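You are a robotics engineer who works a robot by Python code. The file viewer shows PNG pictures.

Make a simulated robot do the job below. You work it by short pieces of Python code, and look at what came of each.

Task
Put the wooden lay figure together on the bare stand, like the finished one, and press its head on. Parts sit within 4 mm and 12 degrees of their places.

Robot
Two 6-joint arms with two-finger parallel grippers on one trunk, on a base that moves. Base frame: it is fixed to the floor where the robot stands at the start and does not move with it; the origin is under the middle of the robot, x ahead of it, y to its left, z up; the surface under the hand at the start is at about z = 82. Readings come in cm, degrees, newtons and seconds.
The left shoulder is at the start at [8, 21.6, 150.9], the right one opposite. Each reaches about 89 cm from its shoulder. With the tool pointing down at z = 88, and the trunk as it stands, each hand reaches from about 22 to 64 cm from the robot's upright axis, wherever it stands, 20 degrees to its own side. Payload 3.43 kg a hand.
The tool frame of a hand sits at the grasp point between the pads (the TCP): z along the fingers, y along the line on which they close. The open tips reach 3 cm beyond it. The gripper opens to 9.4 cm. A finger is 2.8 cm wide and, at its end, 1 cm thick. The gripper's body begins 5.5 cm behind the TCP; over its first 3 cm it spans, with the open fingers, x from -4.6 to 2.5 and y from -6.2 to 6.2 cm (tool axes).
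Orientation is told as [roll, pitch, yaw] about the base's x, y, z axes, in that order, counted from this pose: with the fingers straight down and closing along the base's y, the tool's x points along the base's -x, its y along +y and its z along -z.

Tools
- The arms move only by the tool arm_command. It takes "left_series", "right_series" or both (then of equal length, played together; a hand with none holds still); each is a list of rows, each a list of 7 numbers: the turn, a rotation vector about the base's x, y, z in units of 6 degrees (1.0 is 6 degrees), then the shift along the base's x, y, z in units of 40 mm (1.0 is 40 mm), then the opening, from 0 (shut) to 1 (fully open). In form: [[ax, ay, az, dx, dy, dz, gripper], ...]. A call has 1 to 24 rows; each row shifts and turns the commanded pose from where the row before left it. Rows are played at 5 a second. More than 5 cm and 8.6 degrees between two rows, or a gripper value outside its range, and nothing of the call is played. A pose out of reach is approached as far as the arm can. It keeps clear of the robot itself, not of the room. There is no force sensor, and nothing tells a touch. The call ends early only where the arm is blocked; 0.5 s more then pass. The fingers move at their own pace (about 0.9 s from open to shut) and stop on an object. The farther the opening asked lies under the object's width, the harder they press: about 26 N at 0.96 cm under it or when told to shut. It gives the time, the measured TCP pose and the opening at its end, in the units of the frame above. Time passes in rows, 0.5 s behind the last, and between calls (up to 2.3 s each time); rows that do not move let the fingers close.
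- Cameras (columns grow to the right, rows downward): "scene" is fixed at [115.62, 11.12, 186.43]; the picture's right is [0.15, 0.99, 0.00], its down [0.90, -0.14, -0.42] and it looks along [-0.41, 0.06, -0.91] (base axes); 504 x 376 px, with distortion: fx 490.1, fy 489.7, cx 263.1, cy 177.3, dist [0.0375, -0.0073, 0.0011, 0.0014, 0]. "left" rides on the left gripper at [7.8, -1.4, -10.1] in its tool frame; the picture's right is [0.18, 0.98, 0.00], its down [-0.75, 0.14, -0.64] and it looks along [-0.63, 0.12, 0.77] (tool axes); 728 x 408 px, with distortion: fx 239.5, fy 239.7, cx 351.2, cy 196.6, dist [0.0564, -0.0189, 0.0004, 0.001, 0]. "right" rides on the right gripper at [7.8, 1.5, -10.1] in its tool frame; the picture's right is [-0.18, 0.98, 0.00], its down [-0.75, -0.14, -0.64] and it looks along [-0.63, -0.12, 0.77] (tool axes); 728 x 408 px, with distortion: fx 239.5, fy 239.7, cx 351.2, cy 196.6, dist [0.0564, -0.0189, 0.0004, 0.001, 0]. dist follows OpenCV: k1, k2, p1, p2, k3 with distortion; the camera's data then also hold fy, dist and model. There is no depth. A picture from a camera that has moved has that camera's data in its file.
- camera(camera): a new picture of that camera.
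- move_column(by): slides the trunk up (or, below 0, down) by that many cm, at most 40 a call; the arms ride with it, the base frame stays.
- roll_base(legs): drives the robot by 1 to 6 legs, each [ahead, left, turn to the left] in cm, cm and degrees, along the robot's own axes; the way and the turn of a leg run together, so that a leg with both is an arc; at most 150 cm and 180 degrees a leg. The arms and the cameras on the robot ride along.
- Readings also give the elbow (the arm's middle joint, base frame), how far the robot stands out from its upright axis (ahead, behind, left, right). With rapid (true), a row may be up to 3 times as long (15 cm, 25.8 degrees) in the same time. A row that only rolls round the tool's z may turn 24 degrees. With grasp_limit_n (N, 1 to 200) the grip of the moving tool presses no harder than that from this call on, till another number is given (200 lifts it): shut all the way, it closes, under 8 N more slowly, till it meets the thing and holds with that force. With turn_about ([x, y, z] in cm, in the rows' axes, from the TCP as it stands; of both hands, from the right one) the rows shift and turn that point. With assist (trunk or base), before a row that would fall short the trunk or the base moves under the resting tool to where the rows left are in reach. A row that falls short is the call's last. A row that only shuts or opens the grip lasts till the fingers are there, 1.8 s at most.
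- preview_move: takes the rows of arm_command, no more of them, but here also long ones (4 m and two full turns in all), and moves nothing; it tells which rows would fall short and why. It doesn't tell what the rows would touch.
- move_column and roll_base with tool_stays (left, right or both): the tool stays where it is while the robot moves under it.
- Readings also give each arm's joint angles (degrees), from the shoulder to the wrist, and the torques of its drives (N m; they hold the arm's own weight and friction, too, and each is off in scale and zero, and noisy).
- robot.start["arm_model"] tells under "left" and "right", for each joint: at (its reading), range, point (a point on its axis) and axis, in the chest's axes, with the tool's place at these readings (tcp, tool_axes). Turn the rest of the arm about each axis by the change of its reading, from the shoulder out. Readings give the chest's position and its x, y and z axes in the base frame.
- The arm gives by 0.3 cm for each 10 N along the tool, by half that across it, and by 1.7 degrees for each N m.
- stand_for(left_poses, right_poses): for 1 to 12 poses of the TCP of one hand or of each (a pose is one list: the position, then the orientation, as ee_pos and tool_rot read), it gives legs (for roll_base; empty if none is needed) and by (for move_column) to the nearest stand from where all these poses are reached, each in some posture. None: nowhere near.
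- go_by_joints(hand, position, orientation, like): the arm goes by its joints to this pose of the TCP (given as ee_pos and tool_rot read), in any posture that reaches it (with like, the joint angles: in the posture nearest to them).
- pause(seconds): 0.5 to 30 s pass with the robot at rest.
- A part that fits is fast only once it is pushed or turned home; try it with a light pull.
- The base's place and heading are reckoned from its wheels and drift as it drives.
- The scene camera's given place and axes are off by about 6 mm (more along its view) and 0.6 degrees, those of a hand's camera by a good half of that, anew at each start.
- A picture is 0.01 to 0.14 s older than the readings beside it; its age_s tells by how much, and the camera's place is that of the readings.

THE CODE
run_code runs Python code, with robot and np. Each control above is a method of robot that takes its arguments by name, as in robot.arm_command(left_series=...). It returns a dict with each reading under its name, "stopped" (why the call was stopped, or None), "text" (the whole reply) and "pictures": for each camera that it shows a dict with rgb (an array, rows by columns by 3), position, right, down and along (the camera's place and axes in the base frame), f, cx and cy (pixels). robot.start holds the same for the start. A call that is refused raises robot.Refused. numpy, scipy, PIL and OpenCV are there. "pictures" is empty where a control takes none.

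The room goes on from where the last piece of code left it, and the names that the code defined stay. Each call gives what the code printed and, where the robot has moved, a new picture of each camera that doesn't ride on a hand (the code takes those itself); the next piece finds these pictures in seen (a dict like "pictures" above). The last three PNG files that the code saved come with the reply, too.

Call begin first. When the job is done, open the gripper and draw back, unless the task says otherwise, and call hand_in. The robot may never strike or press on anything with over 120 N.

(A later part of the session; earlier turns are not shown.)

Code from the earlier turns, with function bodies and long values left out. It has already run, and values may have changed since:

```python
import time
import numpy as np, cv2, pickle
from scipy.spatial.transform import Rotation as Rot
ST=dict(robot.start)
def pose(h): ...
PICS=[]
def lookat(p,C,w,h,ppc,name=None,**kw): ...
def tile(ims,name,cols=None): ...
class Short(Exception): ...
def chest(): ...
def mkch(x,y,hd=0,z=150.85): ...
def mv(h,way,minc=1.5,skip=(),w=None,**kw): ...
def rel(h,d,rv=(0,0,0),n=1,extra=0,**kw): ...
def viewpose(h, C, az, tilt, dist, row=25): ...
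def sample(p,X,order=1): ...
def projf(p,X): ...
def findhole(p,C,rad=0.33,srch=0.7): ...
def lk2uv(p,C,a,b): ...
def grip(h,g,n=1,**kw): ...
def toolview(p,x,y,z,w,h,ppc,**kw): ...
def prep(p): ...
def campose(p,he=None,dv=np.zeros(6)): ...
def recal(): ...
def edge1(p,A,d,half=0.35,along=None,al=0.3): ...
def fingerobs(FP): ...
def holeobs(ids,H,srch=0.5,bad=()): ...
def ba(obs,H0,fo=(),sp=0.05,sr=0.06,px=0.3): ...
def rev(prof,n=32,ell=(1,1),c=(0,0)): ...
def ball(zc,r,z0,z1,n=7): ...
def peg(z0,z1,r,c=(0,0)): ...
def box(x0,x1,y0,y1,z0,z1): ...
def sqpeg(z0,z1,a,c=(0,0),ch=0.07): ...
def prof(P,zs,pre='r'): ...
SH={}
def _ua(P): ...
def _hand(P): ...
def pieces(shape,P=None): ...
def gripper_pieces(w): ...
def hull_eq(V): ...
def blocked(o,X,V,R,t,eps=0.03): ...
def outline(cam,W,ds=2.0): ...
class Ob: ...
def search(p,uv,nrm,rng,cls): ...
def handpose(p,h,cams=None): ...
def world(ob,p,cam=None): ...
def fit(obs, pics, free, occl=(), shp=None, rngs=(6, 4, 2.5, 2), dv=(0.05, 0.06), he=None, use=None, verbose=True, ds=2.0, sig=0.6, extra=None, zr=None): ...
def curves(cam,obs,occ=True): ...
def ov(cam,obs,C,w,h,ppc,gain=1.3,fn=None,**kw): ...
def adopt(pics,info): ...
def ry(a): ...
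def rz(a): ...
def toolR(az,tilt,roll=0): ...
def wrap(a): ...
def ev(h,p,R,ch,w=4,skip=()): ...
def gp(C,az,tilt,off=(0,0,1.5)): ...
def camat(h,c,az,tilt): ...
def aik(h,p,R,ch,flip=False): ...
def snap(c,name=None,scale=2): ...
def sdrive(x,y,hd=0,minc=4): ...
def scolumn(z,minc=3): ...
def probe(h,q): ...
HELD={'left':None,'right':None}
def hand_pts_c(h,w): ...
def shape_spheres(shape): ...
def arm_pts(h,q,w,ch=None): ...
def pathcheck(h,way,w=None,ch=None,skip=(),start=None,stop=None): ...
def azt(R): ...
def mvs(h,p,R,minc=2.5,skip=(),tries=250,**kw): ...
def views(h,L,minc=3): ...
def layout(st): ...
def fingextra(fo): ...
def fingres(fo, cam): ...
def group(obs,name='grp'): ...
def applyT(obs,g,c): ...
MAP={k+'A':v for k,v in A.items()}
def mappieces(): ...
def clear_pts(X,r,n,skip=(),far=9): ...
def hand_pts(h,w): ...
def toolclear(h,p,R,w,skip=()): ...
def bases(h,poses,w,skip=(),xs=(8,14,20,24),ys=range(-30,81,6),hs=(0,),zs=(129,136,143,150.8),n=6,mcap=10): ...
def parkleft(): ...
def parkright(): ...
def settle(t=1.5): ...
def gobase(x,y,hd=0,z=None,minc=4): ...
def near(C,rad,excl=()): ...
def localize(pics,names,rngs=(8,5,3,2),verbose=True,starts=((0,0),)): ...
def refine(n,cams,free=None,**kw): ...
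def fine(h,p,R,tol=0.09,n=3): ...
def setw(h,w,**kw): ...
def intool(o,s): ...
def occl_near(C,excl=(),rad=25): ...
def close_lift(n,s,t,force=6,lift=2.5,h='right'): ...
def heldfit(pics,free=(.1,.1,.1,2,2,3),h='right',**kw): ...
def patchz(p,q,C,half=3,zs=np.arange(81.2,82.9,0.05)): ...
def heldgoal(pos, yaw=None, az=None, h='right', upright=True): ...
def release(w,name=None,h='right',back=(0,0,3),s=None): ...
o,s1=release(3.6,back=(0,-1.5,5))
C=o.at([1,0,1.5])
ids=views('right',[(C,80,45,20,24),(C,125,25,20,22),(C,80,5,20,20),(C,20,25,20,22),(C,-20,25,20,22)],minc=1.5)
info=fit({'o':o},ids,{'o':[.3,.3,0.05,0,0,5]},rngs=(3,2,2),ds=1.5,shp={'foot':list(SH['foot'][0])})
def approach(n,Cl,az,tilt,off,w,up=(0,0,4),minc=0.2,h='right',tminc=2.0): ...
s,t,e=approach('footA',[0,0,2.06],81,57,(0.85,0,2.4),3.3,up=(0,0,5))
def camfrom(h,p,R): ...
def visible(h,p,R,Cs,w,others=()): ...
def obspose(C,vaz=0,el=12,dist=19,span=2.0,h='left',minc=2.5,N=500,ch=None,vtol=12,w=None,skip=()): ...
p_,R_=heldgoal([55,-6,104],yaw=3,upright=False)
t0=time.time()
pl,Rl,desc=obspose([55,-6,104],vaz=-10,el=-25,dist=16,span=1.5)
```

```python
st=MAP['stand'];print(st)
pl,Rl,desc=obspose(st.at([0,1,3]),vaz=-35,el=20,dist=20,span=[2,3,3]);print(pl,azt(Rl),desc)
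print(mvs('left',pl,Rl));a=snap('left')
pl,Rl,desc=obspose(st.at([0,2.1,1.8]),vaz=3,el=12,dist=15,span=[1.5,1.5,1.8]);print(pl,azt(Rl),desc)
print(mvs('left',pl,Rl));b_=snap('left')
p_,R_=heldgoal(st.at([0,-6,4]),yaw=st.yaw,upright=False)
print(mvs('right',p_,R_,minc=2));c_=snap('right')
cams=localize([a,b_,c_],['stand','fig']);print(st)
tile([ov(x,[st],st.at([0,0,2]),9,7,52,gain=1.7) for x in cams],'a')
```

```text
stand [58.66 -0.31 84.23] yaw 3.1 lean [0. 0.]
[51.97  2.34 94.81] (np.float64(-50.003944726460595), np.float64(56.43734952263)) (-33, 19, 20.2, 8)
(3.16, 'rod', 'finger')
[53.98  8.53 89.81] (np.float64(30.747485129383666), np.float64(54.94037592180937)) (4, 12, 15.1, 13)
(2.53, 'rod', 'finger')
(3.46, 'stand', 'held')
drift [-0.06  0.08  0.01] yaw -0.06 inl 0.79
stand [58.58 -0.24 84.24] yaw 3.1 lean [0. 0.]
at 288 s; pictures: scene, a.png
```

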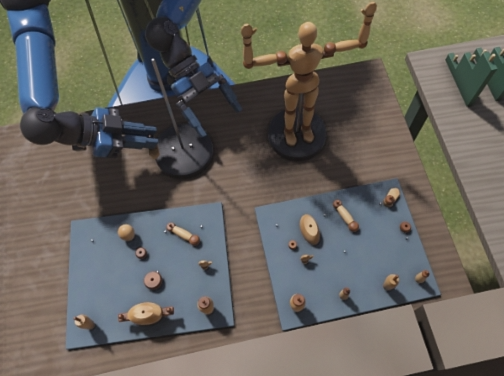

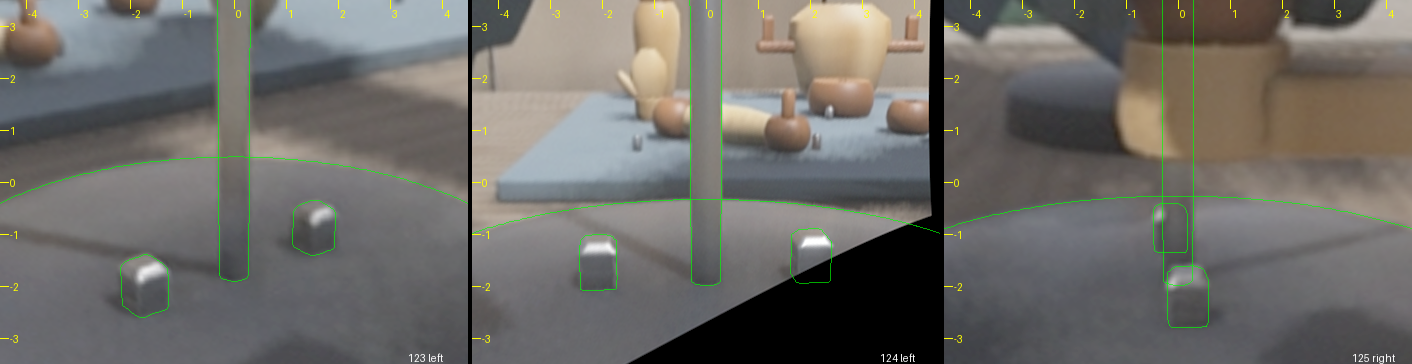

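```python
def obspose(C,vaz=0,el=12,dist=19,span=2.0,h='left',minc=3,N=500,ch=None,vtol=12,w=None,skip=(),avoid=None,oc=4):
    ch=ch or chest();C=np.array(C,float);w=ST[h+'_gripper_width'] if w is None else w;cand=[];rg=np.random.default_rng(1)
    sp=np.broadcast_to(span,3);Cs=C+np.vstack([np.diag(sp),-np.diag(sp),[0,0,0]])
    oh='right' if h=='left' else 'left';qs=[aik(oh,p,R,ch)[0] for p,R in avoid] if avoid else [ST[oh+'_joint angles']]
    O=[arm_pts(oh,q,ST[oh+'_gripper_width']+1.5,ch) for q in qs];oX=np.vstack([o[0][::2] for o in O]);orr=np.concatenate([o[1][::2] for o in O])
    for k in range(N*8):
        va=vaz+rg.uniform(-vtol,vtol);e=el+rg.uniform(-6,12);d=dist+rg.uniform(0,10);cam=C-d*(rz(va)@[np.cos(np.radians(e)),0,-np.sin(np.radians(e))])
        p,R=camat(h,cam,va+rg.uniform(-45,45),rg.uniform(15,75));q,m=aik(h,p,R,ch)
        if m>3: cand.append((d+0.15*abs(va-vaz)+0.25*abs(e-el)-0.15*min(m,12),p,R,q,(round(va),round(e),round(d,1),round(m))))
    cand.sort(key=lambda c:c[0])
    for sc,p,R,q,desc in cand[:N*3]:
        if not visible(h,p,R,Cs,w): continue
        X,r,nn=arm_pts(h,q,w,ch)
        if clear_pts(X,r,nn,skip)[0][0]<minc: continue
        if (np.linalg.norm(X[::2,None]-oX[None],axis=2)-r[::2,None]-orr[None]).min()<oc: continue
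        return p,R,desc
    raise Short('no observer pose')
rel('left',[-5,0,3],n=3);grip('left',0)
yp=SH['stand'][0]['yp']
pT,RT=heldgoal(st.at([0,2.5,34.5]),yaw=st.yaw,upright=False);pB,RB=heldgoal(st.at([0,yp,0]),yaw=st.yaw,upright=False)
print(pT,azt(RT))
for cz in(136,140,143,146,150.8):
    for bx,by in((5.9,-8.3),(2,-10),(-2,-10),(2,-14)):
        ch=mkch(bx,by,0,cz);print(cz,bx,by,[round(aik('right',pB+[0,0,dz],RB,ch)[1]) for dz in(0,8,16,24,30,34.5)])
print(toolclear('right',pB,RB,2.05)[:4],toolclear('right',pB+[0,0.4,5],RB,2.05)[:4])
```

```text
[ 58.58   0.68 122.89] (np.float64(93.06993538959742), np.float64(56.99999999999999))
136 5.9 -8.3 [27, 27, 20, 13, 9, 6]
136 2 -10 [31, 30, 23, 16, 12, 9]
136 -2 -10 [14, 32, 25, 18, 14, 11]
136 2 -14 [26, 35, 27, 20, 15, 12]
140 5.9 -8.3 [30, 27, 24, 16, 12, 8]
140 2 -10 [19, 34, 26, 19, 15, 11]
140 -2 -10 [-99, 26, 28, 21, 17, 13]
140 2 -14 [12, 36, 31, 23, 18, 15]
143 5.9 -8.3 [26, 27, 27, 19, 14, 10]
143 2 -10 [4, 33, 29, 22, 17, 13]
143 -2 -10 [-99, 17, 31, 24, 19, 16]
143 2 -14 [-99, 29, 34, 26, 21, 17]
146 5.9 -8.3 [14, 28, 27, 22, 16, 13]
146 2 -10 [-99, 25, 32, 25, 19, 16]
146 -2 -10 [-99, 4, 30, 26, 21, 18]
146 2 -14 [-99, 20, 37, 29, 23, 19]
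150.8 5.9 -8.3 [-99, 26, 27, 26, 21, 17]
150.8 2 -10 [-99, 6, 34, 29, 24, 20]
150.8 -2 -10 [-99, -99, 18, 31, 25, 21]
150.8 2 -14 [-99, -12, 29, 33, 28, 23]
[(0.63, 'rod', 'finger'), (0.95, 'speg', 'finger'), (1.41, 'stand', 'finger'), (3.25, 'table', 'cam')] [(0.62, 'rod', 'finger'), (5.55, 'speg', 'finger'), (6.41, 'stand', 'finger'), (8.25, 'table', 'cam')]
at 290 s; pictures: scene
```

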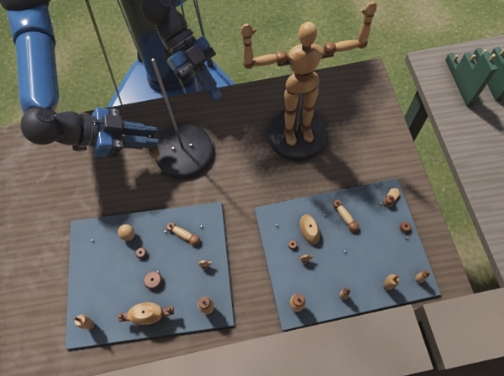

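```python
pl,Rl,desc=obspose(st.at([0,yp,2]),vaz=3,el=12,dist=16,span=[1.5,3,2],avoid=[(pB+[0,0,dz],RB) for dz in(0,6,12,20)]);print(pl,azt(Rl),desc)
print(mvs('left',pl,Rl))
p0,R0=pose('right')
print(mv('right',[(np.r_[p0[:2],pT[2]+0.5],RT),(pT+[0,0,0.5],RT)],minc=1.0))
s,d=fine('right',pT,RT);print(d)
tile([ov(s,[HELD['right'],st],st.at([0,0,34]),9,10,60,gain=1.3)],'a')
```

```text
[50.38 10.69 88.79] (np.float64(39.440161850800294), np.float64(47.127978766104874)) (1, 12, 17.4, 14)
(3.75, 'table', 'finger')
(1.57, 'rod', 'held')
[ 0.02  0.02 -0.04]
at 295 s; pictures: scene, a.png
```

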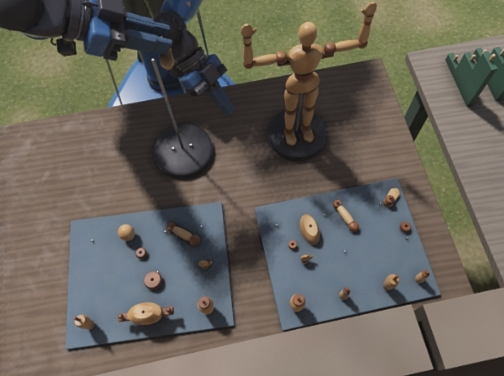

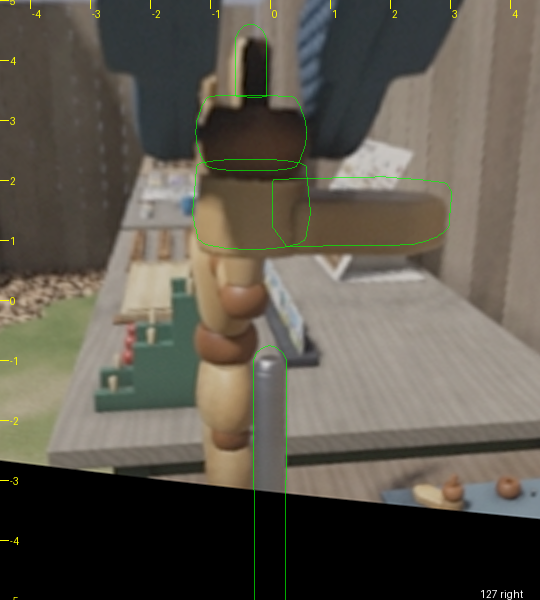

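```python
H=HELD['right']
def hv(p,w=6,h=6,ppc=58,dz=2,**kw):
    tt,R=world(HELD['right'],p);return ov(p,[HELD['right']],tt+R@[0,0,dz],w,h,ppc,gain=kw.pop('gain',1.5),**kw)
tile([hv(PICS[i]) for i in(120,121,122,125,127)],'a',3)
print([PICS[i]['w'] for i in(120,121,122,125,127)])
```

```text
[3.38, 2.01, 2.01, 2.01, 2.02]
at 295 s; pictures: a.png
```

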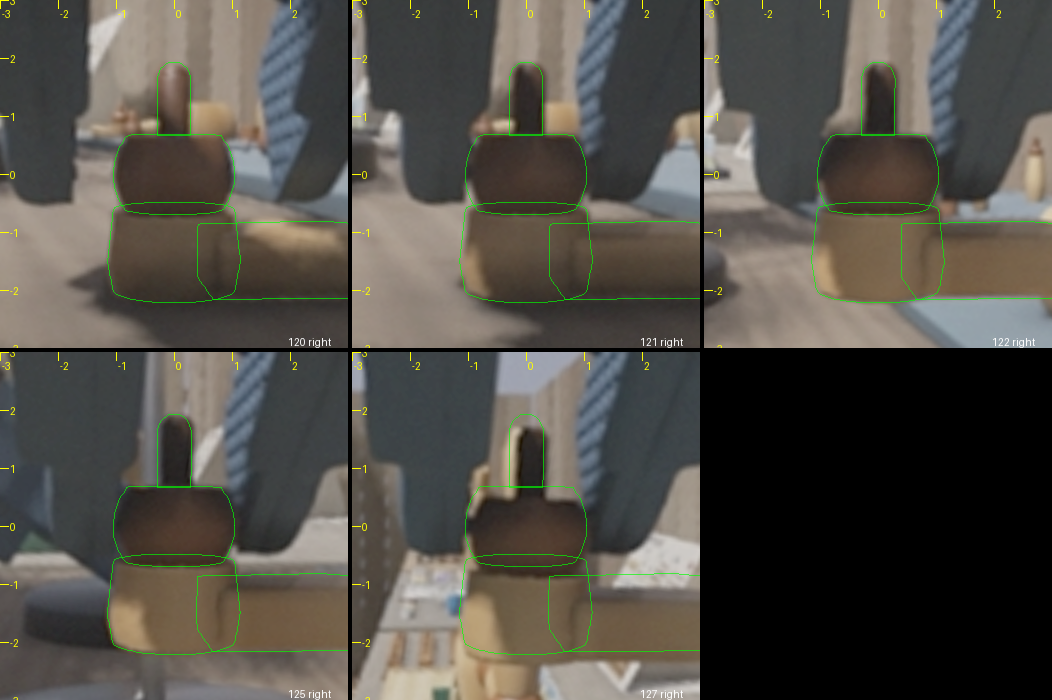

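```python
settle(3);a=snap('right')
rel('right',[0,0,-0.6],n=3);b_=snap('right')
tile([hv(PICS[127]),hv(a),hv(b_)],'a',3);print(a['w'],b_['w'],ST['clock'])
```

```text
2.02 2.02 299.3
at 299 s; pictures: scene, a.png
```

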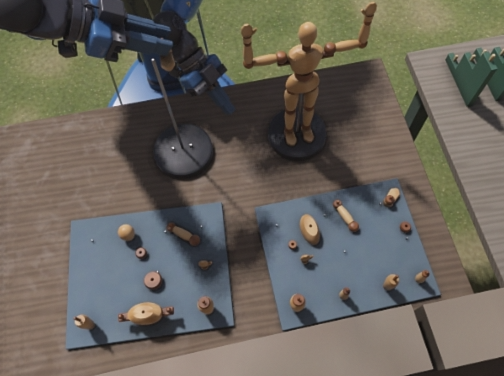

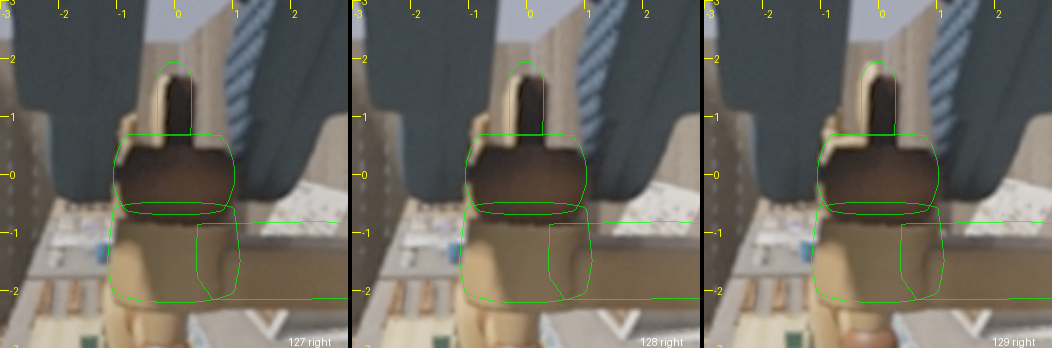

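```python
H.pos=H.pos+RT.T@[0,0,-0.2]
ims=[]
for z in(29,20,10,2.2):
    p_,R_=heldgoal(st.at([0,2.5,z]),yaw=st.yaw,upright=False);s=snap('right');d=p_-s['tp']
    rel('right',d,np.degrees(Rot.from_matrix(RT@s['tR'].T).as_rotvec()),n=int(abs(d[2])/0.8)+1,extra=1);s=snap('right');print(s['tp']-p_,ST['right_gripper_width'])
    ims.append(hv(s))
a=snap('left');tt,R=world(H,a)
tile(ims,'a',4);ov(a,[H,st],st.at([0,yp,2.5]),10,8,90,gain=1.5).save('b.png')
```

```text
[-0.08  0.19 -0.14] 2.02
[ 0.24 -0.14  0.13] 2.02
[ 0.08 -0.05  0.1 ] 2.02
[-0.24  0.23 -0.18] 2.02
at 309 s; pictures: scene, a.png, b.png
```

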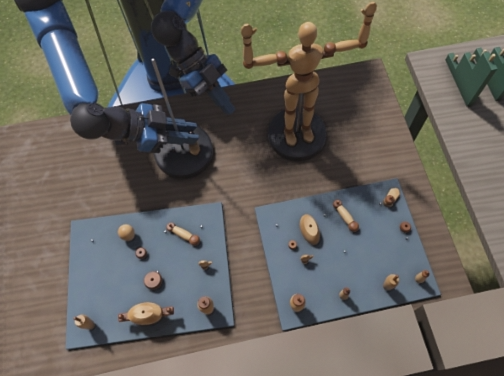

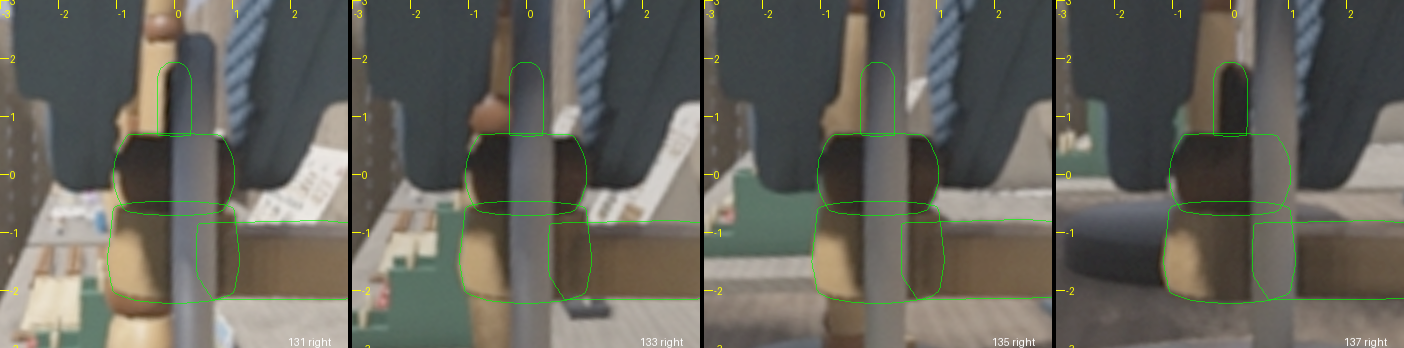

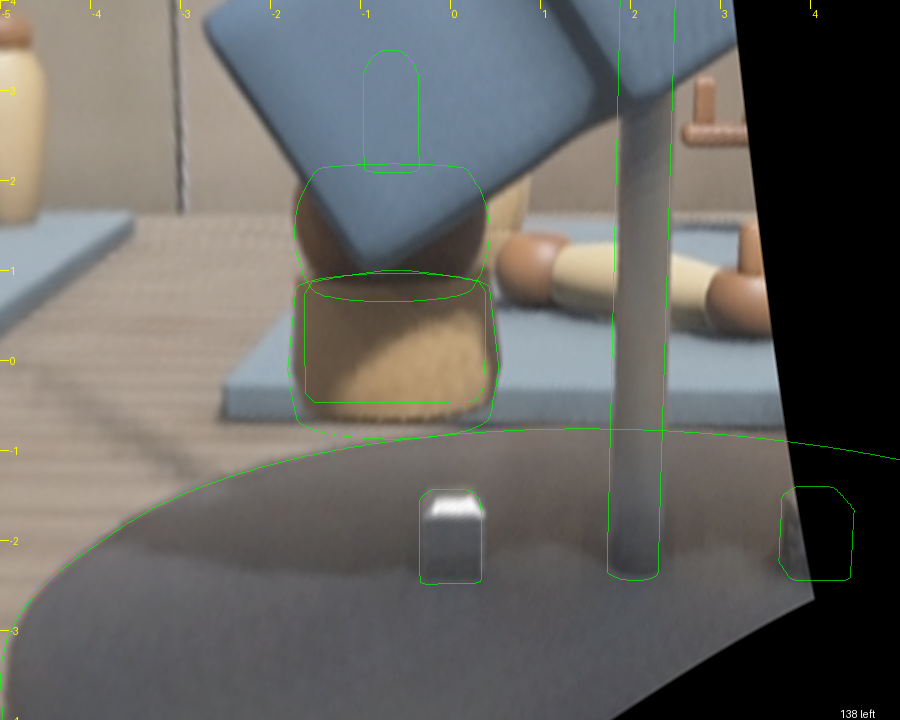

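```python
def measure(tn,pegl,free=(.15,.15,.15,1.5,1.5,2),tfree=(.1,.1,.05,0,0,0),rngs=(6,4,2.5,2),tuse=None,huse=None,pics=None,zr=None,also=(),verbose=True):
    pics=pics or [snap('right'),snap('left')];H=HELD['right'];tt,R=world(H,pics[0]);w=Ob(H.shape,tt,R=R);T=MAP[tn].copy()
    obs={'h':w,'t':T};fr={'h':list(free),'t':list(tfree)}
    for n in also: obs[n]=MAP[n].copy();fr[n]=[.03,.03,.03,0,0,0]
    use={};
    if tuse: use['t']=tuse
    if huse: use['h']=huse
    info=fit(obs,pics,fr,occl=occl_near(tt,[tn,*also],15),rngs=rngs,ds=1.5,verbose=False,use=use,zr=zr,sig=0.8)
    c=info['cams'][0];Hn=intool(w,c);Hn.name=H.name;sh=c['tR']@(Hn.pos-H.pos);HELD['right']=Hn
    pk=T.at(pegl);off=w.pos-pk;M=dict(w=w,T=T,off=off,cams=info['cams'],pk=pk,obs=obs,info=info)
    if verbose: print('off',off,'lean',np.round(w.lean,1),'yaw %.1f'%w.yaw,'| in-hand shift',sh,'target moved',T.pos-MAP[tn].pos,'inl %.2f %.2f'%(info['inl']['h'],info['inl']['t']),'sd',info['sd']['h'][:2],info['sd']['t'][:2])
    return M
def mview(M,w=6,h=7,ppc=60,dz=1.0,gain=1.5,name=None,raw=False):
    ims=[ov(c,M['obs'].values(),M['pk']+[0,0,dz],w,h,ppc,gain=gain) for c in M['cams']]
    if raw: ims+=[lookat(c,M['pk']+[0,0,dz],w,h,ppc,gain=gain) for c in M['cams']]
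    if name: tile(ims,name,4 if w*ppc<380 else 2)
    return ims
def correct(M,gap,yaw=None,lean=True,k=1.0):
    w=M['w'];rv=np.zeros(3)
    if lean and np.linalg.norm(w.lean)>0.5: rv+=np.degrees(np.cross(w.R[:,2],[0,0,1]))
    if yaw is not None: rv[2]+=wrap(yaw-w.yaw)
    tp=M['cams'][0]['tp'];d=(np.array([0,0,gap])-M['off'])*[k,k,1];d=d+(Rot.from_rotvec(np.radians(rv)).as_matrix()-np.eye(3))@(tp-w.pos)
    rel('right',d,rv,n=int(max(np.linalg.norm(d)/0.4,np.linalg.norm(rv)/1.5))+1,extra=2)
SP=SH['stand'][0];SP['T']=32.9;SP['hp']=0.9
M=measure('stand',[0,yp,SP['hp']]);mview(M,name='a',raw=True,w=7,h=7,ppc=62)
```

```text
off [-0.36  0.61  1.16] lean [1.3 0.9] yaw 6.3 | in-hand shift [-0.01 -0.05  0.02] target moved [ 0.02 -0.03  0.  ] inl 0.75 0.84 sd [0.04 0.04] [0.03 0.03]
at 309 s; pictures: a.png
```

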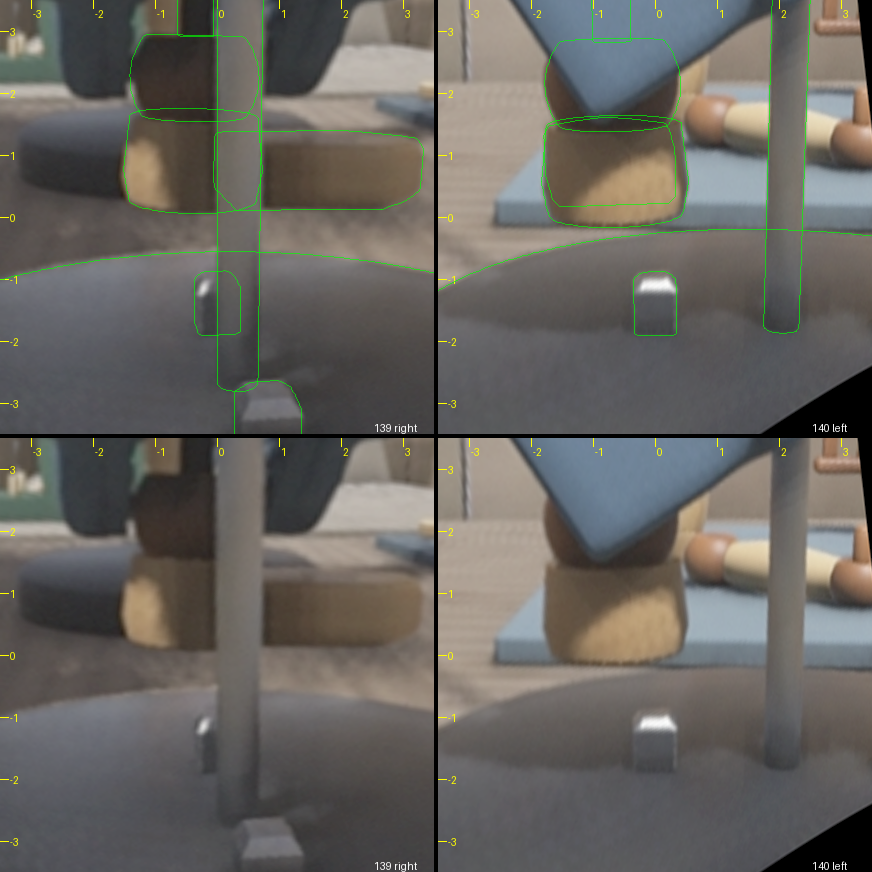

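```python
def align(tn,pegl,yaw=None,gap=0.25,tol=0.05,n=5,M=None,lean=True,**kw):
    M=M or measure(tn,pegl,**kw)
    for k in range(n):
        e=np.linalg.norm(M['off'][:2]);g=gap if e<0.25 else max(gap,0.5)
        if e<tol and abs(M['off'][2]-gap)<0.12 and (np.linalg.norm(M['w'].lean)<1.0 or not lean) and (yaw is None or abs(wrap(yaw-M['w'].yaw))<2): break
        if min(M['info']['inl']['h'],M['info']['inl']['t'])<0.45: print('poor fit');break
        correct(M,g,yaw,lean=lean,k=1.0 if e>0.15 else 0.8);M=measure(tn,pegl,**kw)
    return M
M=align('stand',[0,yp,SP['hp']],yaw=4.3,M=M,free=(.1,.1,.1,1,1,0.5));mview(M,name='a',raw=True,w=7,h=7,ppc=62)
```

```text
off [-0.04 -0.13  0.56] lean [1.7 0.4] yaw 3.8 | in-hand shift [-0.02 -0.03  0.05] target moved [-0.03 -0.02  0.05] inl 0.71 0.81 sd [0.03 0.03] [0.03 0.03]
off [ 0.11 -0.1   0.25] lean [-0.2 -0.3] yaw 4.3 | in-hand shift [0. 0. 0.] target moved [-0.02 -0.   -0.  ] inl 0.72 0.82 sd [0.03 0.03] [0.03 0.03]
off [0.03 0.04 0.32] lean [-0.2 -0.3] yaw 4.1 | in-hand shift [-0.    0.01 -0.  ] target moved [-0.02 -0.03  0.02] inl 0.76 0.82 sd [0.03 0.03] [0.03 0.03]
at 312 s; pictures: scene, a.png
```

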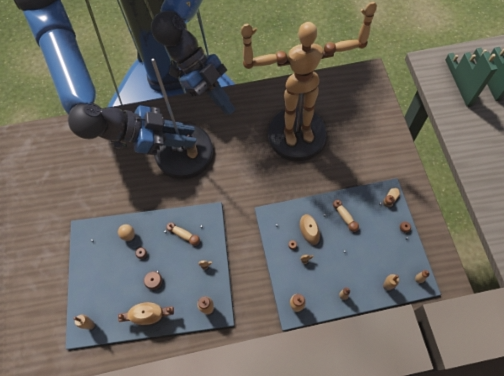

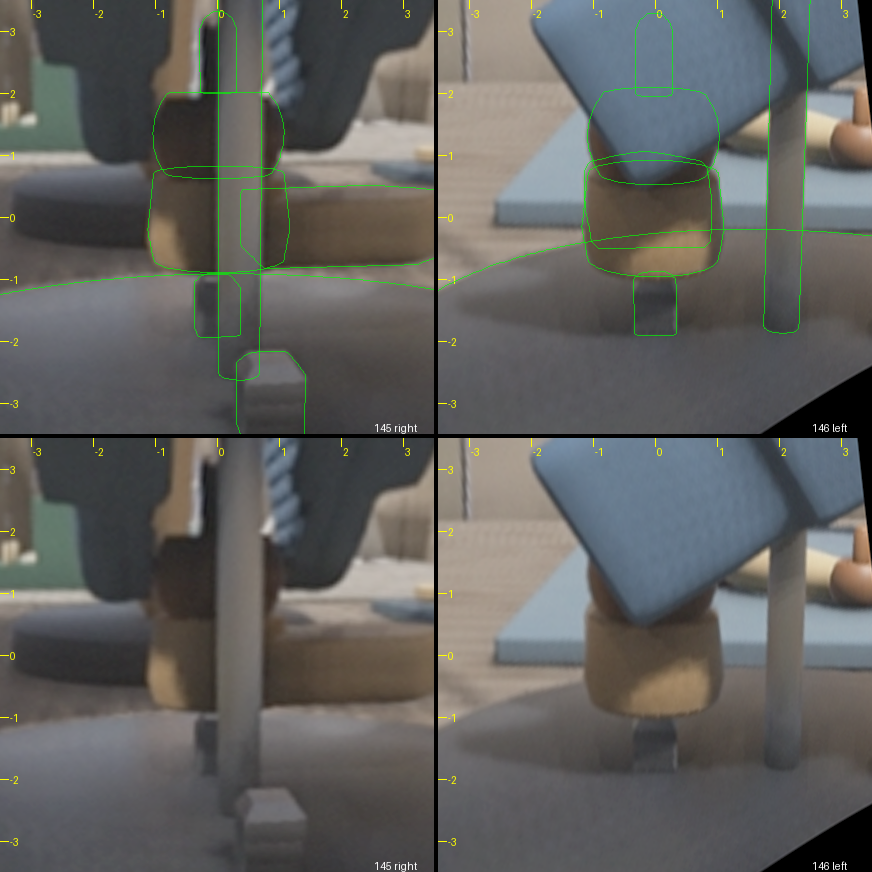

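```python
def descend(tn,pegl,M,zs,k=0.7,**kw):
    for z in zs:
        z0=M['off'][2];H0=HELD['right'].copy();d=np.r_[-M['off'][:2]*k,z-z0]
        rel('right',d,n=int(abs(d[2])/0.2)+1,extra=2);M=measure(tn,pegl,**kw)
        if M['off'][2]-z>0.2 or min(M['info']['inl']['h'],M['info']['inl']['t'])<0.4: print('BLOCKED or poor fit at',z);break
    return M
M=descend('stand',[0,yp,SP['hp']],M,[0.0,-0.3,-0.6,-0.82],free=(.1,.1,.1,1,1,0.5));mview(M,name='a',raw=True,w=7,h=7,ppc=62)
```

```text
off [ 0.05 -0.08 -0.05] lean [-0.3  0.2] yaw 4.1 | in-hand shift [-0.01 -0.03 -0.  ] target moved [-0.02 -0.03  0.03] inl 0.72 0.83 sd [0.03 0.03] [0.03 0.03]
off [ 0.01 -0.03 -0.33] lean [ 1.1 -0.8] yaw 4.4 | in-hand shift [-0.05  0.04  0.02] target moved [-0.01  0.01  0.04] inl 0.75 0.85 sd [0.03 0.03] [0.03 0.03]
off [-0.04 -0.02 -0.55] lean [ 1.3 -0.6] yaw 4.4 | in-hand shift [-0.01 -0.01  0.02] target moved [ 0.04 -0.01  0.01] inl 0.79 0.85 sd [0.03 0.03] [0.03 0.03]
off [-0.04 -0.03 -0.71] lean [ 0.9 -0. ] yaw 4.5 | in-hand shift [ 0.01 -0.02  0.  ] target moved [ 0.01 -0.01  0.  ] inl 0.80 0.87 sd [0.03 0.03] [0.03 0.03]
at 316 s; pictures: scene, a.png
```

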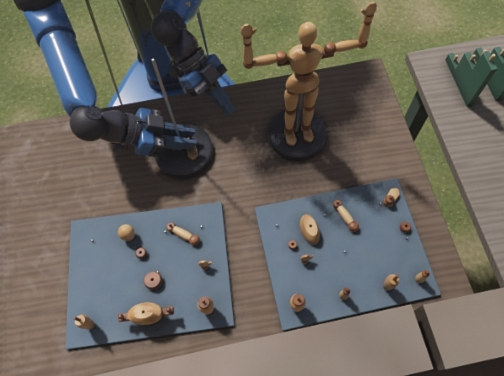

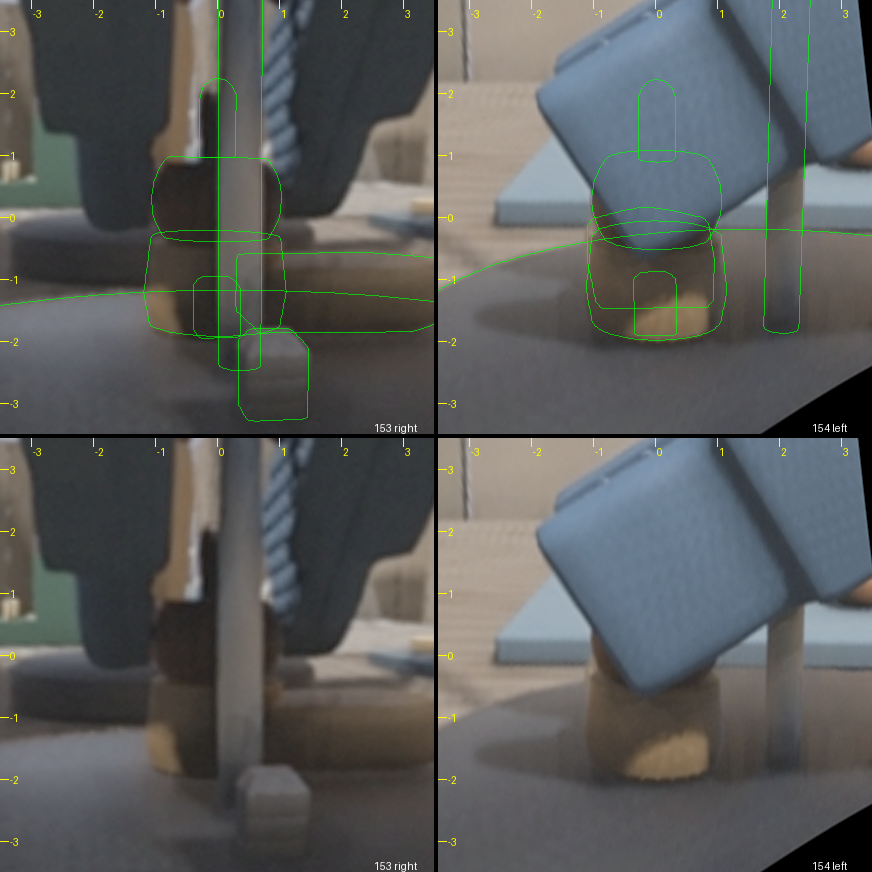

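```python
def letgo(M,w,name,seat,back,dz=0.0):
    if dz: rel('right',[0,0,dz],n=2,extra=1)
    H=HELD['right'];o=Ob(H.shape,seat,M['w'].yaw);setw('right',w);rel('right',[0,0,0],n=2);MAP[name]=o;HELD['right']=None
    for b_ in back:
        p0,R0=pose('right');res=pathcheck('right',[(p0+b_,R0)])[0]
        if res[0][0]<0.05: raise Short('retreat %s'%res)
        rel('right',b_,n=int(np.linalg.norm(b_)/0.9)+1)
    return o
def verify(name,tn,seatl,pics=None,free=(.15,.15,.4,2,2,4),**kw):
    pics=pics or [snap('right'),snap('left')];o=MAP[name].copy();T=MAP[tn].copy();obs={'h':o,'t':T}
    info=fit(obs,pics,{'h':list(free),'t':[.1,.1,.03,0,0,0]},occl=occl_near(o.pos,[name,tn],15),rngs=kw.pop('rngs',(7,4,2.5,2)),ds=1.5,verbose=False,sig=0.8,**kw)
    pk=T.at(seatl);print('seat error',o.pos-pk,'lean',np.round(o.lean,1),'yaw %.1f'%o.yaw,'inl %.2f %.2f'%(info['inl']['h'],info['inl']['t']),'z %.2f'%o.pos[2])
    return dict(w=o,T=T,pk=pk,cams=info['cams'],obs=obs,info=info,off=o.pos-pk)
fw=rz(st.yaw)
o=letgo(M,3.8,'footL',st.at([0,yp,0]),[fw@[0,-2,1.5],fw@[0,-5,2]],dz=-0.12)
grip('right',1)
V=verify('footL','stand',[0,yp,0]);mview(V,name='a',raw=True,w=8,h=7,ppc=58,dz=1.5)
```

```text
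seat error [-0.04  0.04  0.09] lean [ 0.1 -0.2] yaw 3.3 inl 0.77 0.80 z 84.34
at 322 s; pictures: scene, a.png
```

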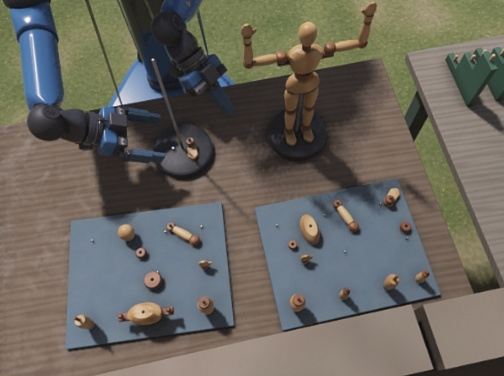

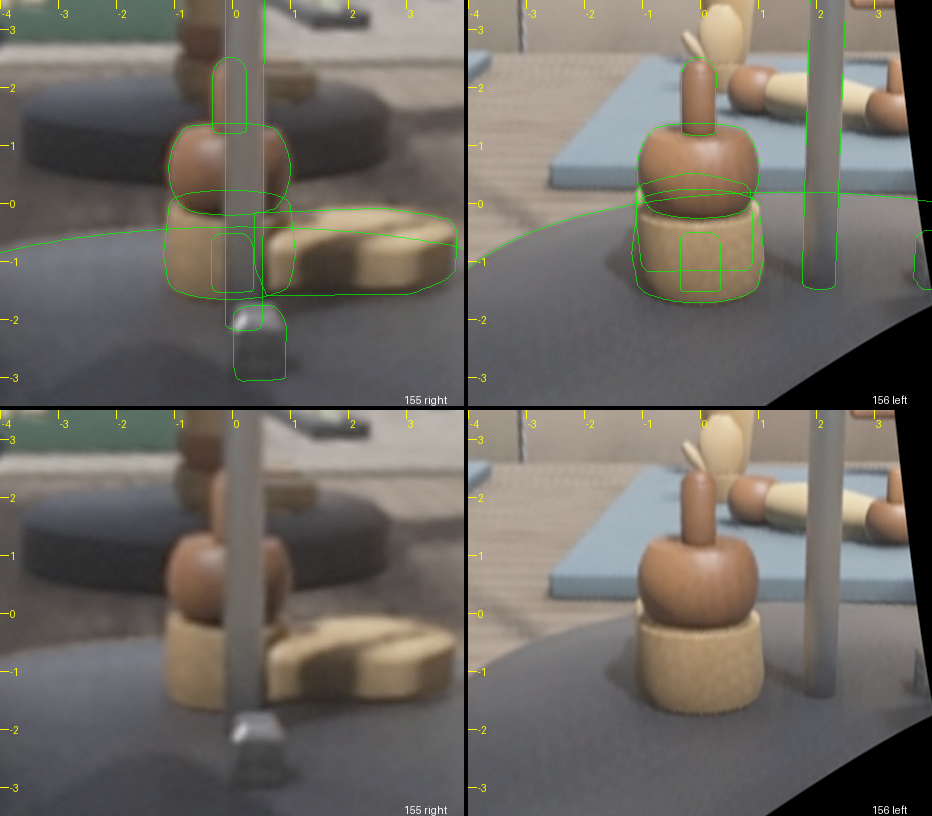

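```python
MAP['footL']=Ob('foot',V['w'].pos+(st.pos-V['T'].pos),V['w'].yaw)
def rtravel(z=None):
    c,Ac=chest();hd=ST['robot x, y, heading'][2];tl=azt(pose('right')[1])[1] if HELD['right'] else 40
    p=c+rz(hd)@[46,-24,0];p[2]=z or 104
    return mvs('right',p,toolR(20+hd,tl),minc=2)
def survey(n,Cl,V,extra=12,starts=((0,0),),minc=2.0,free=None):
    o=MAP[n];C=o.at(Cl);ids=views('right',[(C,az,tl,d,22) for az,tl,d in V],minc=minc)
    if len(ids)<2: raise Short('too few views')
    cams=localize(ids,near(C,extra),starts=starts);refine(n,cams,free=free)
    return cams
print(rtravel(),parkleft())
o=MAP['shinA'];g1=gp(o.at([0,0,4.9]),10,57,(0,0,1.7))
print(toolclear('right',*g1,3.8)[:3])
for r_ in bases('right',[g1,(g1[0]+[0,0,7],g1[1]),viewpose('right',o.at([0,0,5]),60,40,21,22),viewpose('right',o.at([0,0,5]),-25,40,21,22)],3.8,xs=(14,17,20,23),ys=range(-20,5,4),zs=(133,140),mcap=16): print(r_)
```

```text
(5.43, 'stand', 'finger') (3.99, 'table', 'finger')
[(0.69, 'shinA', 'finger'), (2.67, 'trayA', 'cam'), (3.54, 'chestA', 'finger')]
(27.8, 30, (10.48, 'table', 'elbow'), (23, -20, 0, 133))
(27.8, 29, (10.86, 'table', 'elbow'), (20, -12, 0, 133))
(27.8, 28, (11.65, 'table', 'elbow'), (20, -20, 0, 133))
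(27.8, 28, (11.17, 'table', 'elbow'), (20, -16, 0, 133))
(27.8, 28, (10.09, 'table', 'elbow'), (23, -16, 0, 133))
(27.8, 26, (10.68, 'table', 'elbow'), (20, -8, 0, 133))
at 332 s; pictures: scene
```

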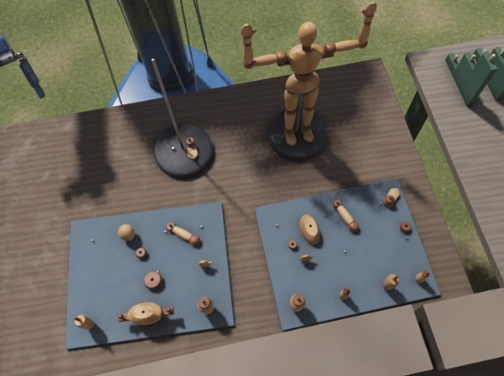

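```python
print(aik('right',*g1,mkch(21,-8,0,140)))
gobase(21,-8,0,140)
cams=survey('shinA',[0,0,4.5],[(60,40,21),(10,45,21),(-20,40,21)])
s,t,e=approach('shinA',[0,0,4.9],10,57,(0,0,1.7),3.9,up=rz(10)@[-4,0,2.5])
tile([ov(c_,[MAP['shinA']],t.at([0,0,4.5]),6,11,55) for c_ in cams]+[ov(s,[t],t.at([0,0,4.5]),7,11,50,gain=1.5)],'a')
```

```text
(array([ -4.4 ,  23.07,   0.  ,  58.76,  11.02, -25.36, -13.04]), 17.363913683229384)
{'left': (10.11, 'green', 'finger'), 'right': (16.39, 'table', 'upper')}
base [21.01, -7.79, 0.2] [20.53, -7.77, 139.95]
157 (4.36, 'shinA', 'finger')
158 (4.22, 'shinA', 'finger')
159 (4.37, 'shinA', 'finger')
drift [-0.04 -0.07  0.11] yaw -0.07 inl 0.83
shinA shin [ 95.64 -22.7   83.04] yaw -0.1 lean [0. 0.] sd [0.01 0.   0.01 0.   0.   0.  ] n 482 inl 0.94
   moved [ 0.   -0.01 -0.04]
at grasp [(0.72, 'shinA', 'finger'), (2.63, 'trayA', 'cam'), (3.5, 'chestA', 'finger')]
pre (4.14, 'chestA', 'finger')
down [(0.72, 'shinA', 'finger'), (2.63, 'trayA', 'cam'), (3.46, 'chestA', 'finger')]
pose err [-0.01 -0.01  0.02] part in tool - wanted [-0.04 -0.05  0.05] inl 0.97
at 352 s; pictures: scene, a.png
```

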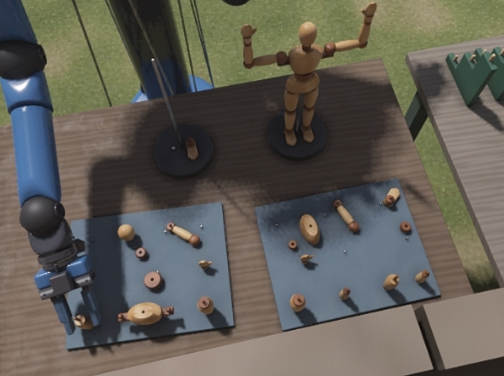

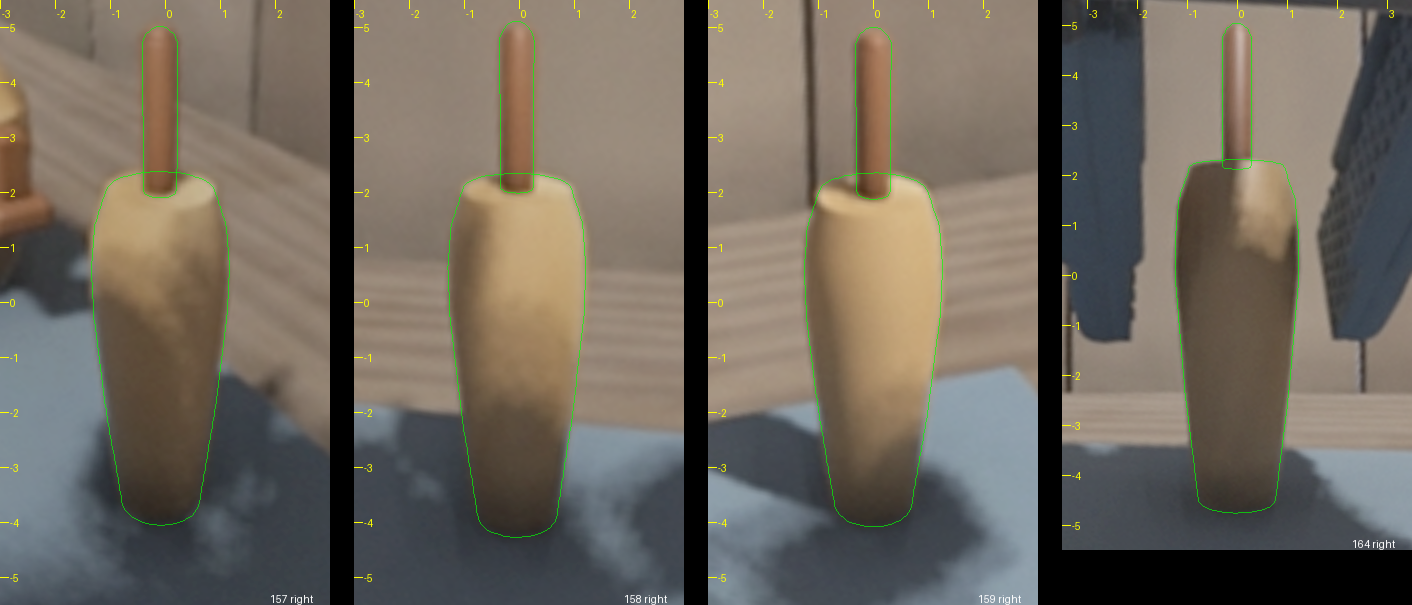

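```python
s1,s2=close_lift('shinA',s,t,force=10,lift=4)
info,w=heldfit([s2],dv=(0,0),free=(.08,.08,.08,1.5,1.5,0.01))
im=[hv(s1,7,11,50,dz=4.5),hv(s2,7,11,50,dz=4.5)]
rel('right',[-5,0,6],n=4);print(rtravel())
gobase(5.5,-8,0,140)
def setobs(C,goals,vaz=3,el=10,dist=16,span=(1.5,2.5,2.5),**kw):
    pl,Rl,desc=obspose(C,vaz=vaz,el=el,dist=dist,span=span,avoid=goals,**kw);c=mvs('left',pl,Rl,minc=2.5);print('observer',desc,c)
def seatpose(pos,az=None,yaw=None,dzs=(0,)):
    p,R=heldgoal(pos,az=az,yaw=yaw,upright=False);return [(p+[0,0,d],R) for d in dzs]
ft=MAP['footL'];seat=ft.at([0,0,SH['foot'][0]['H']])
setobs(seat+[0,0,2],seatpose(seat,az=82,dzs=(0,5,10,20)),span=(1.5,2.5,3.5))
p_,R_=heldgoal(st.at([0,-7,6]),az=82,upright=False);print(mvs('right',p_,R_,minc=2))
a=snap('right');b_=snap('left');cams=localize([a,b_],['stand','fig','footL'])
tile(im+[hv(a,7,11,50,dz=4.5),ov(cams[1],[st,ft],seat,7,11,50)],'a')
```

```text
width 2.35 2.35
held shin [ 95.58 -22.75  87.13] yaw -0.2 lean [0.9 0.5] shift [0.05 0.   0.06] sd [0.04 0.01 0.01 0.08 0.86 0.01] inl 0.99
(10.24, 'chestA', 'held')
{'left': (10.29, 'green', 'finger'), 'right': (15.8, 'trayA', 'held')}
base [4.59, -7.78, -0.4] [4.62, -7.79, 139.87]
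observer (1, 10, 17.4, 13) (5.9, 'table', 'finger')
(4.92, 'rod', 'finger')
drift [-0.03 -0.15 -0.04] yaw 0.03 inl 0.81
at 374 s; pictures: scene, a.png
```

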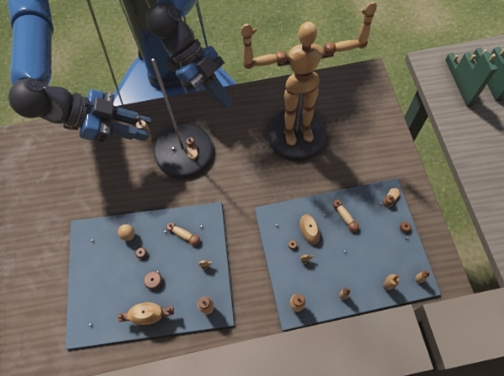

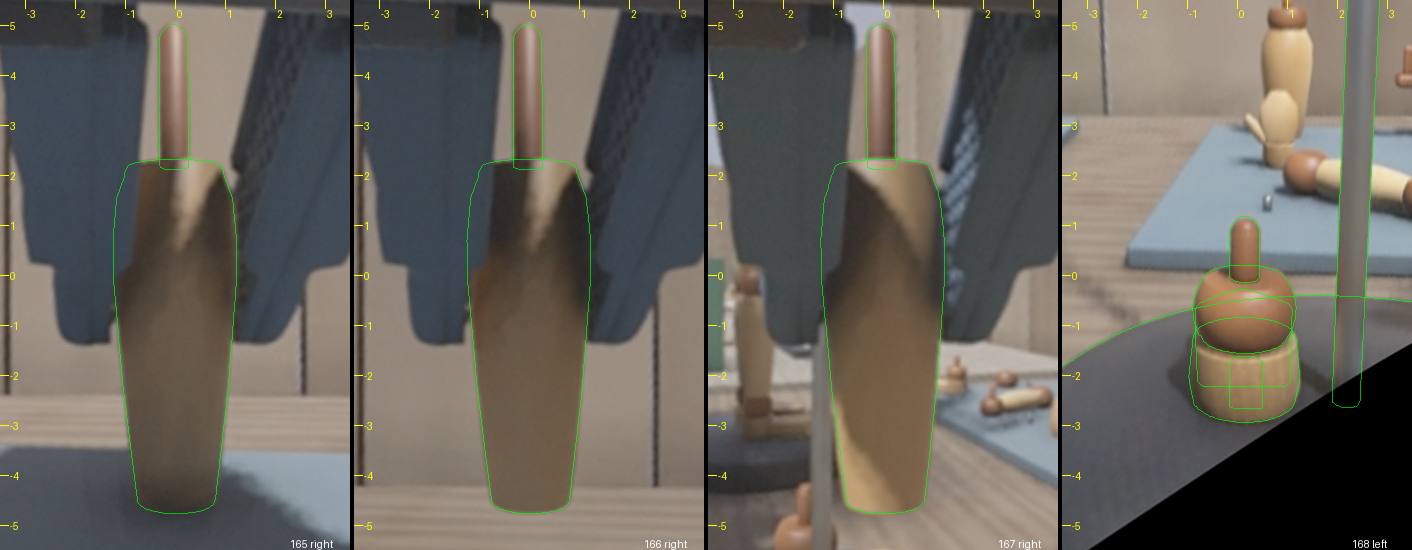

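```python
def thread(az,zend,offs=2.6):
    st=MAP['stand'];xy=st.pos[:2]+offs*np.array([np.cos(np.radians(az)),np.sin(np.radians(az))]);ztop=st.pos[2]+SP['T']+1.8
    pT,RT=heldgoal([*xy,ztop],az=az,upright=False);p0,R0=pose('right')
    print(mv('right',[(np.r_[p0[:2],pT[2]],RT)],minc=1.0,step=2.0));print(mv('right',[(pT,RT)],minc=1.0,step=1.5))
    s,d=fine('right',pT,RT,tol=0.12,n=2);ims=[hv(s,7,11,40,dz=3)]
    pB=pT+[0,0,zend-ztop];res=pathcheck('right',[(pB,RT)],start=(pT,RT))[0];print('descent',res)
    if res[0][0]<0.3: raise Short('descent')
    n=int(np.ceil((ztop-zend)/7))
    for z in np.linspace(ztop,zend,n+1)[1:]:
        p=pT+[0,0,z-ztop];d=p-s['tp'];rv=np.degrees(Rot.from_matrix(RT@s['tR'].T).as_rotvec())
        rel('right',d,rv,n=int(abs(d[2])/0.8)+1,extra=1);s=snap('right');e=s['tp']-p
        if np.linalg.norm(e)>0.55: print('off course',e);break
    ims.append(hv(s,7,11,40,dz=3));return ims
FT=SH['foot'][0]['T']
ims=thread(82,ft.pos[2]+FT+1.2)
kw=dict(free=(.15,.15,.1,1.5,1.5,0),also=('stand',),tfree=(.04,.04,.04,0,0,0))
M=measure('footL',[0,0,FT],**kw)
tile(ims+mview(M,w=7,h=11,ppc=40,dz=2),'a')
```

```text
(4.86, 'rod', 'finger')
(1.71, 'rod', 'held')
descent [(0.77, 'rod', 'finger'), (1.22, 'footL', 'held'), (4.3, 'speg', 'held')]
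off [0.24 0.38 0.82] lean [0.  0.5] yaw 72.1 | in-hand shift [-0.09 -0.1  -0.31] target moved [ 0.02 -0.01  0.  ] inl 0.87 0.86 sd [0.02 0.02] [0.02 0.02]
at 390 s; pictures: scene, a.png
```

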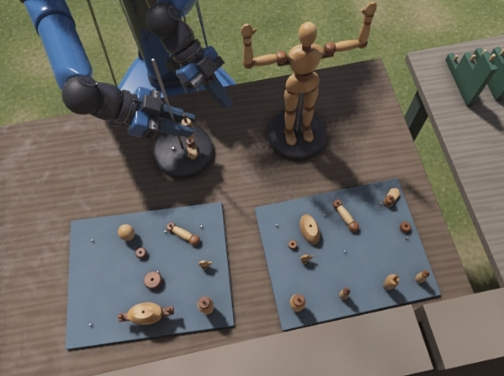

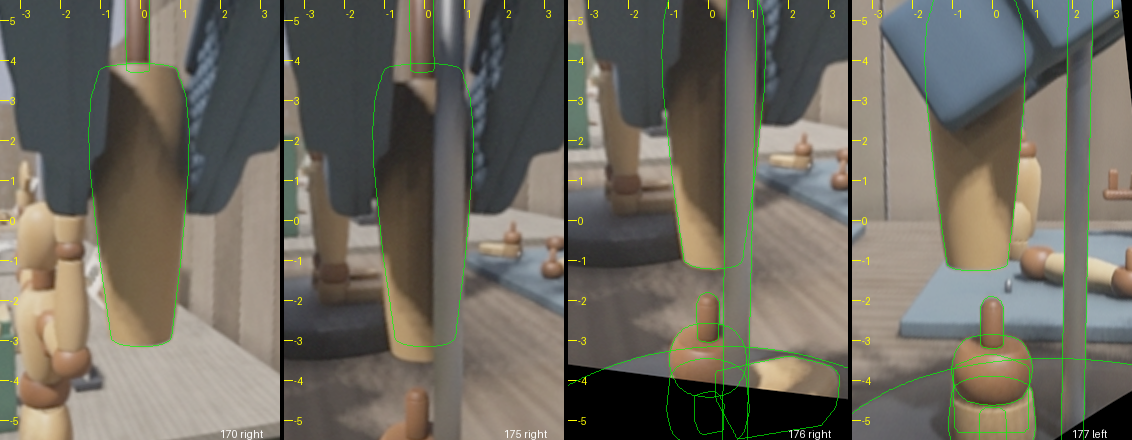

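```python
for i in range(166,177):
    p=PICS[i]
    if p['cam']!='right': continue
    o=HELD['right'].copy();fit({'h':o},[p],{'h':[.02,.02,.4,0,0,0]},occl=[st],dv=(0,0),rngs=(8,5,3),verbose=False)
    print(i,p['w'],p['tp'],p['tR']@(o.pos-HELD['right'].pos))
```

```text
166 2.35 [ 94.06 -22.96  92.91] [ 0.01 -0.03  0.36]
167 2.35 [58.38 -8.77 96.36] [-0.01  0.01  0.33]
169 2.35 [ 58.53   0.63 124.66] [-0.01  0.01  0.35]
170 2.35 [ 58.63   0.62 124.83] [-0.01  0.01  0.35]
171 2.35 [ 58.75   0.71 118.96] [-0.01  0.    0.29]
172 2.35 [ 58.53   0.49 112.9 ] [ 0.01 -0.    0.36]
173 2.34 [ 58.56   0.8  107.04] [-0.  0. -0.]
174 2.34 [ 58.68   0.53 101.16] [ 0.    0.   -0.02]
175 2.34 [58.48  0.67 95.19] [ 0.    0.   -0.02]
176 2.34 [58.48  0.67 95.19] [-0.    0.   -0.01]
at 390 s; pictures: none, as the robot has not moved
```

```python
kw=dict(free=(.1,.1,.1,1.0,1.0,0),also=('stand',),tfree=(.04,.04,.04,0,0,0))
M=align('footL',[0,0,FT],M=M,gap=0.2,**kw);ims=mview(M,w=6,h=7,ppc=58)
if np.linalg.norm(M['off'][:2])<0.09:
    M=descend('footL',[0,0,FT],M,[-0.1,-0.4,-0.75,-1.1],**kw);ims+=mview(M,w=6,h=7,ppc=58,dz=0)
tile(ims,'a',4)
```

```text
off [-0.    0.    0.65] lean [0.1 0.6] yaw 72.1 | in-hand shift [-0.01  0.   -0.01] target moved [ 0.03 -0.02 -0.03] inl 0.82 0.85 sd [0.02 0.02] [0.02 0.02]
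off [0.06 0.01 0.09] lean [-0.2 -0.4] yaw 72.1 | in-hand shift [ 0.01  0.01 -0.  ] target moved [ 0.03 -0.01 -0.01] inl 0.85 0.81 sd [0.02 0.02] [0.02 0.02]
off [0.06 0.02 0.15] lean [-0.2 -0.4] yaw 72.1 | in-hand shift [-0.01 -0.03  0.02] target moved [ 0.03 -0.01 -0.03] inl 0.83 0.80 sd [0.02 0.02] [0.02 0.02]
off [0.08 0.01 0.23] lean [-0.1 -0.2] yaw 72.0 | in-hand shift [-0.01 -0.    0.  ] target moved [ 0.03 -0.02 -0.02] inl 0.81 0.79 sd [0.02 0.02] [0.02 0.02]
off [-0.01  0.05  0.19] lean [-0.1 -0.4] yaw 72.1 | in-hand shift [ 0.02  0.08 -0.04] target moved [ 0.04 -0.02 -0.03] inl 0.89 0.84 sd [0.02 0.02] [0.02 0.02]
off [-0.08  0.08  0.02] lean [-0.2 -0.5] yaw 72.1 | in-hand shift [-0.01 -0.05  0.02] target moved [ 0.03 -0.   -0.02] inl 0.83 0.84 sd [0.02 0.02] [0.02 0.02]
off [-0.04 -0.01 -0.43] lean [-0.2 -0.5] yaw 72.1 | in-hand shift [ 0.01  0.02 -0.01] target moved [ 0.02 -0.02 -0.03] inl 0.86 0.80 sd [0.02 0.02] [0.02 0.02]
off [-0.02 -0.02 -0.84] lean [-0.2 -0.5] yaw 72.2 | in-hand shift [ 0.01  0.02 -0.01] target moved [ 0.03 -0.02 -0.03] inl 0.91 0.81 sd [0.02 0.02] [0.02 0.02]
off [ 0.02 -0.   -1.01] lean [-0.2 -0.5] yaw 72.1 | in-hand shift [-0.01 -0.04  0.01] target moved [ 0.05 -0.02 -0.03] inl 0.88 0.74 sd [0.02 0.02] [0.02 0.02]
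at 398 s; pictures: scene, a.png
```

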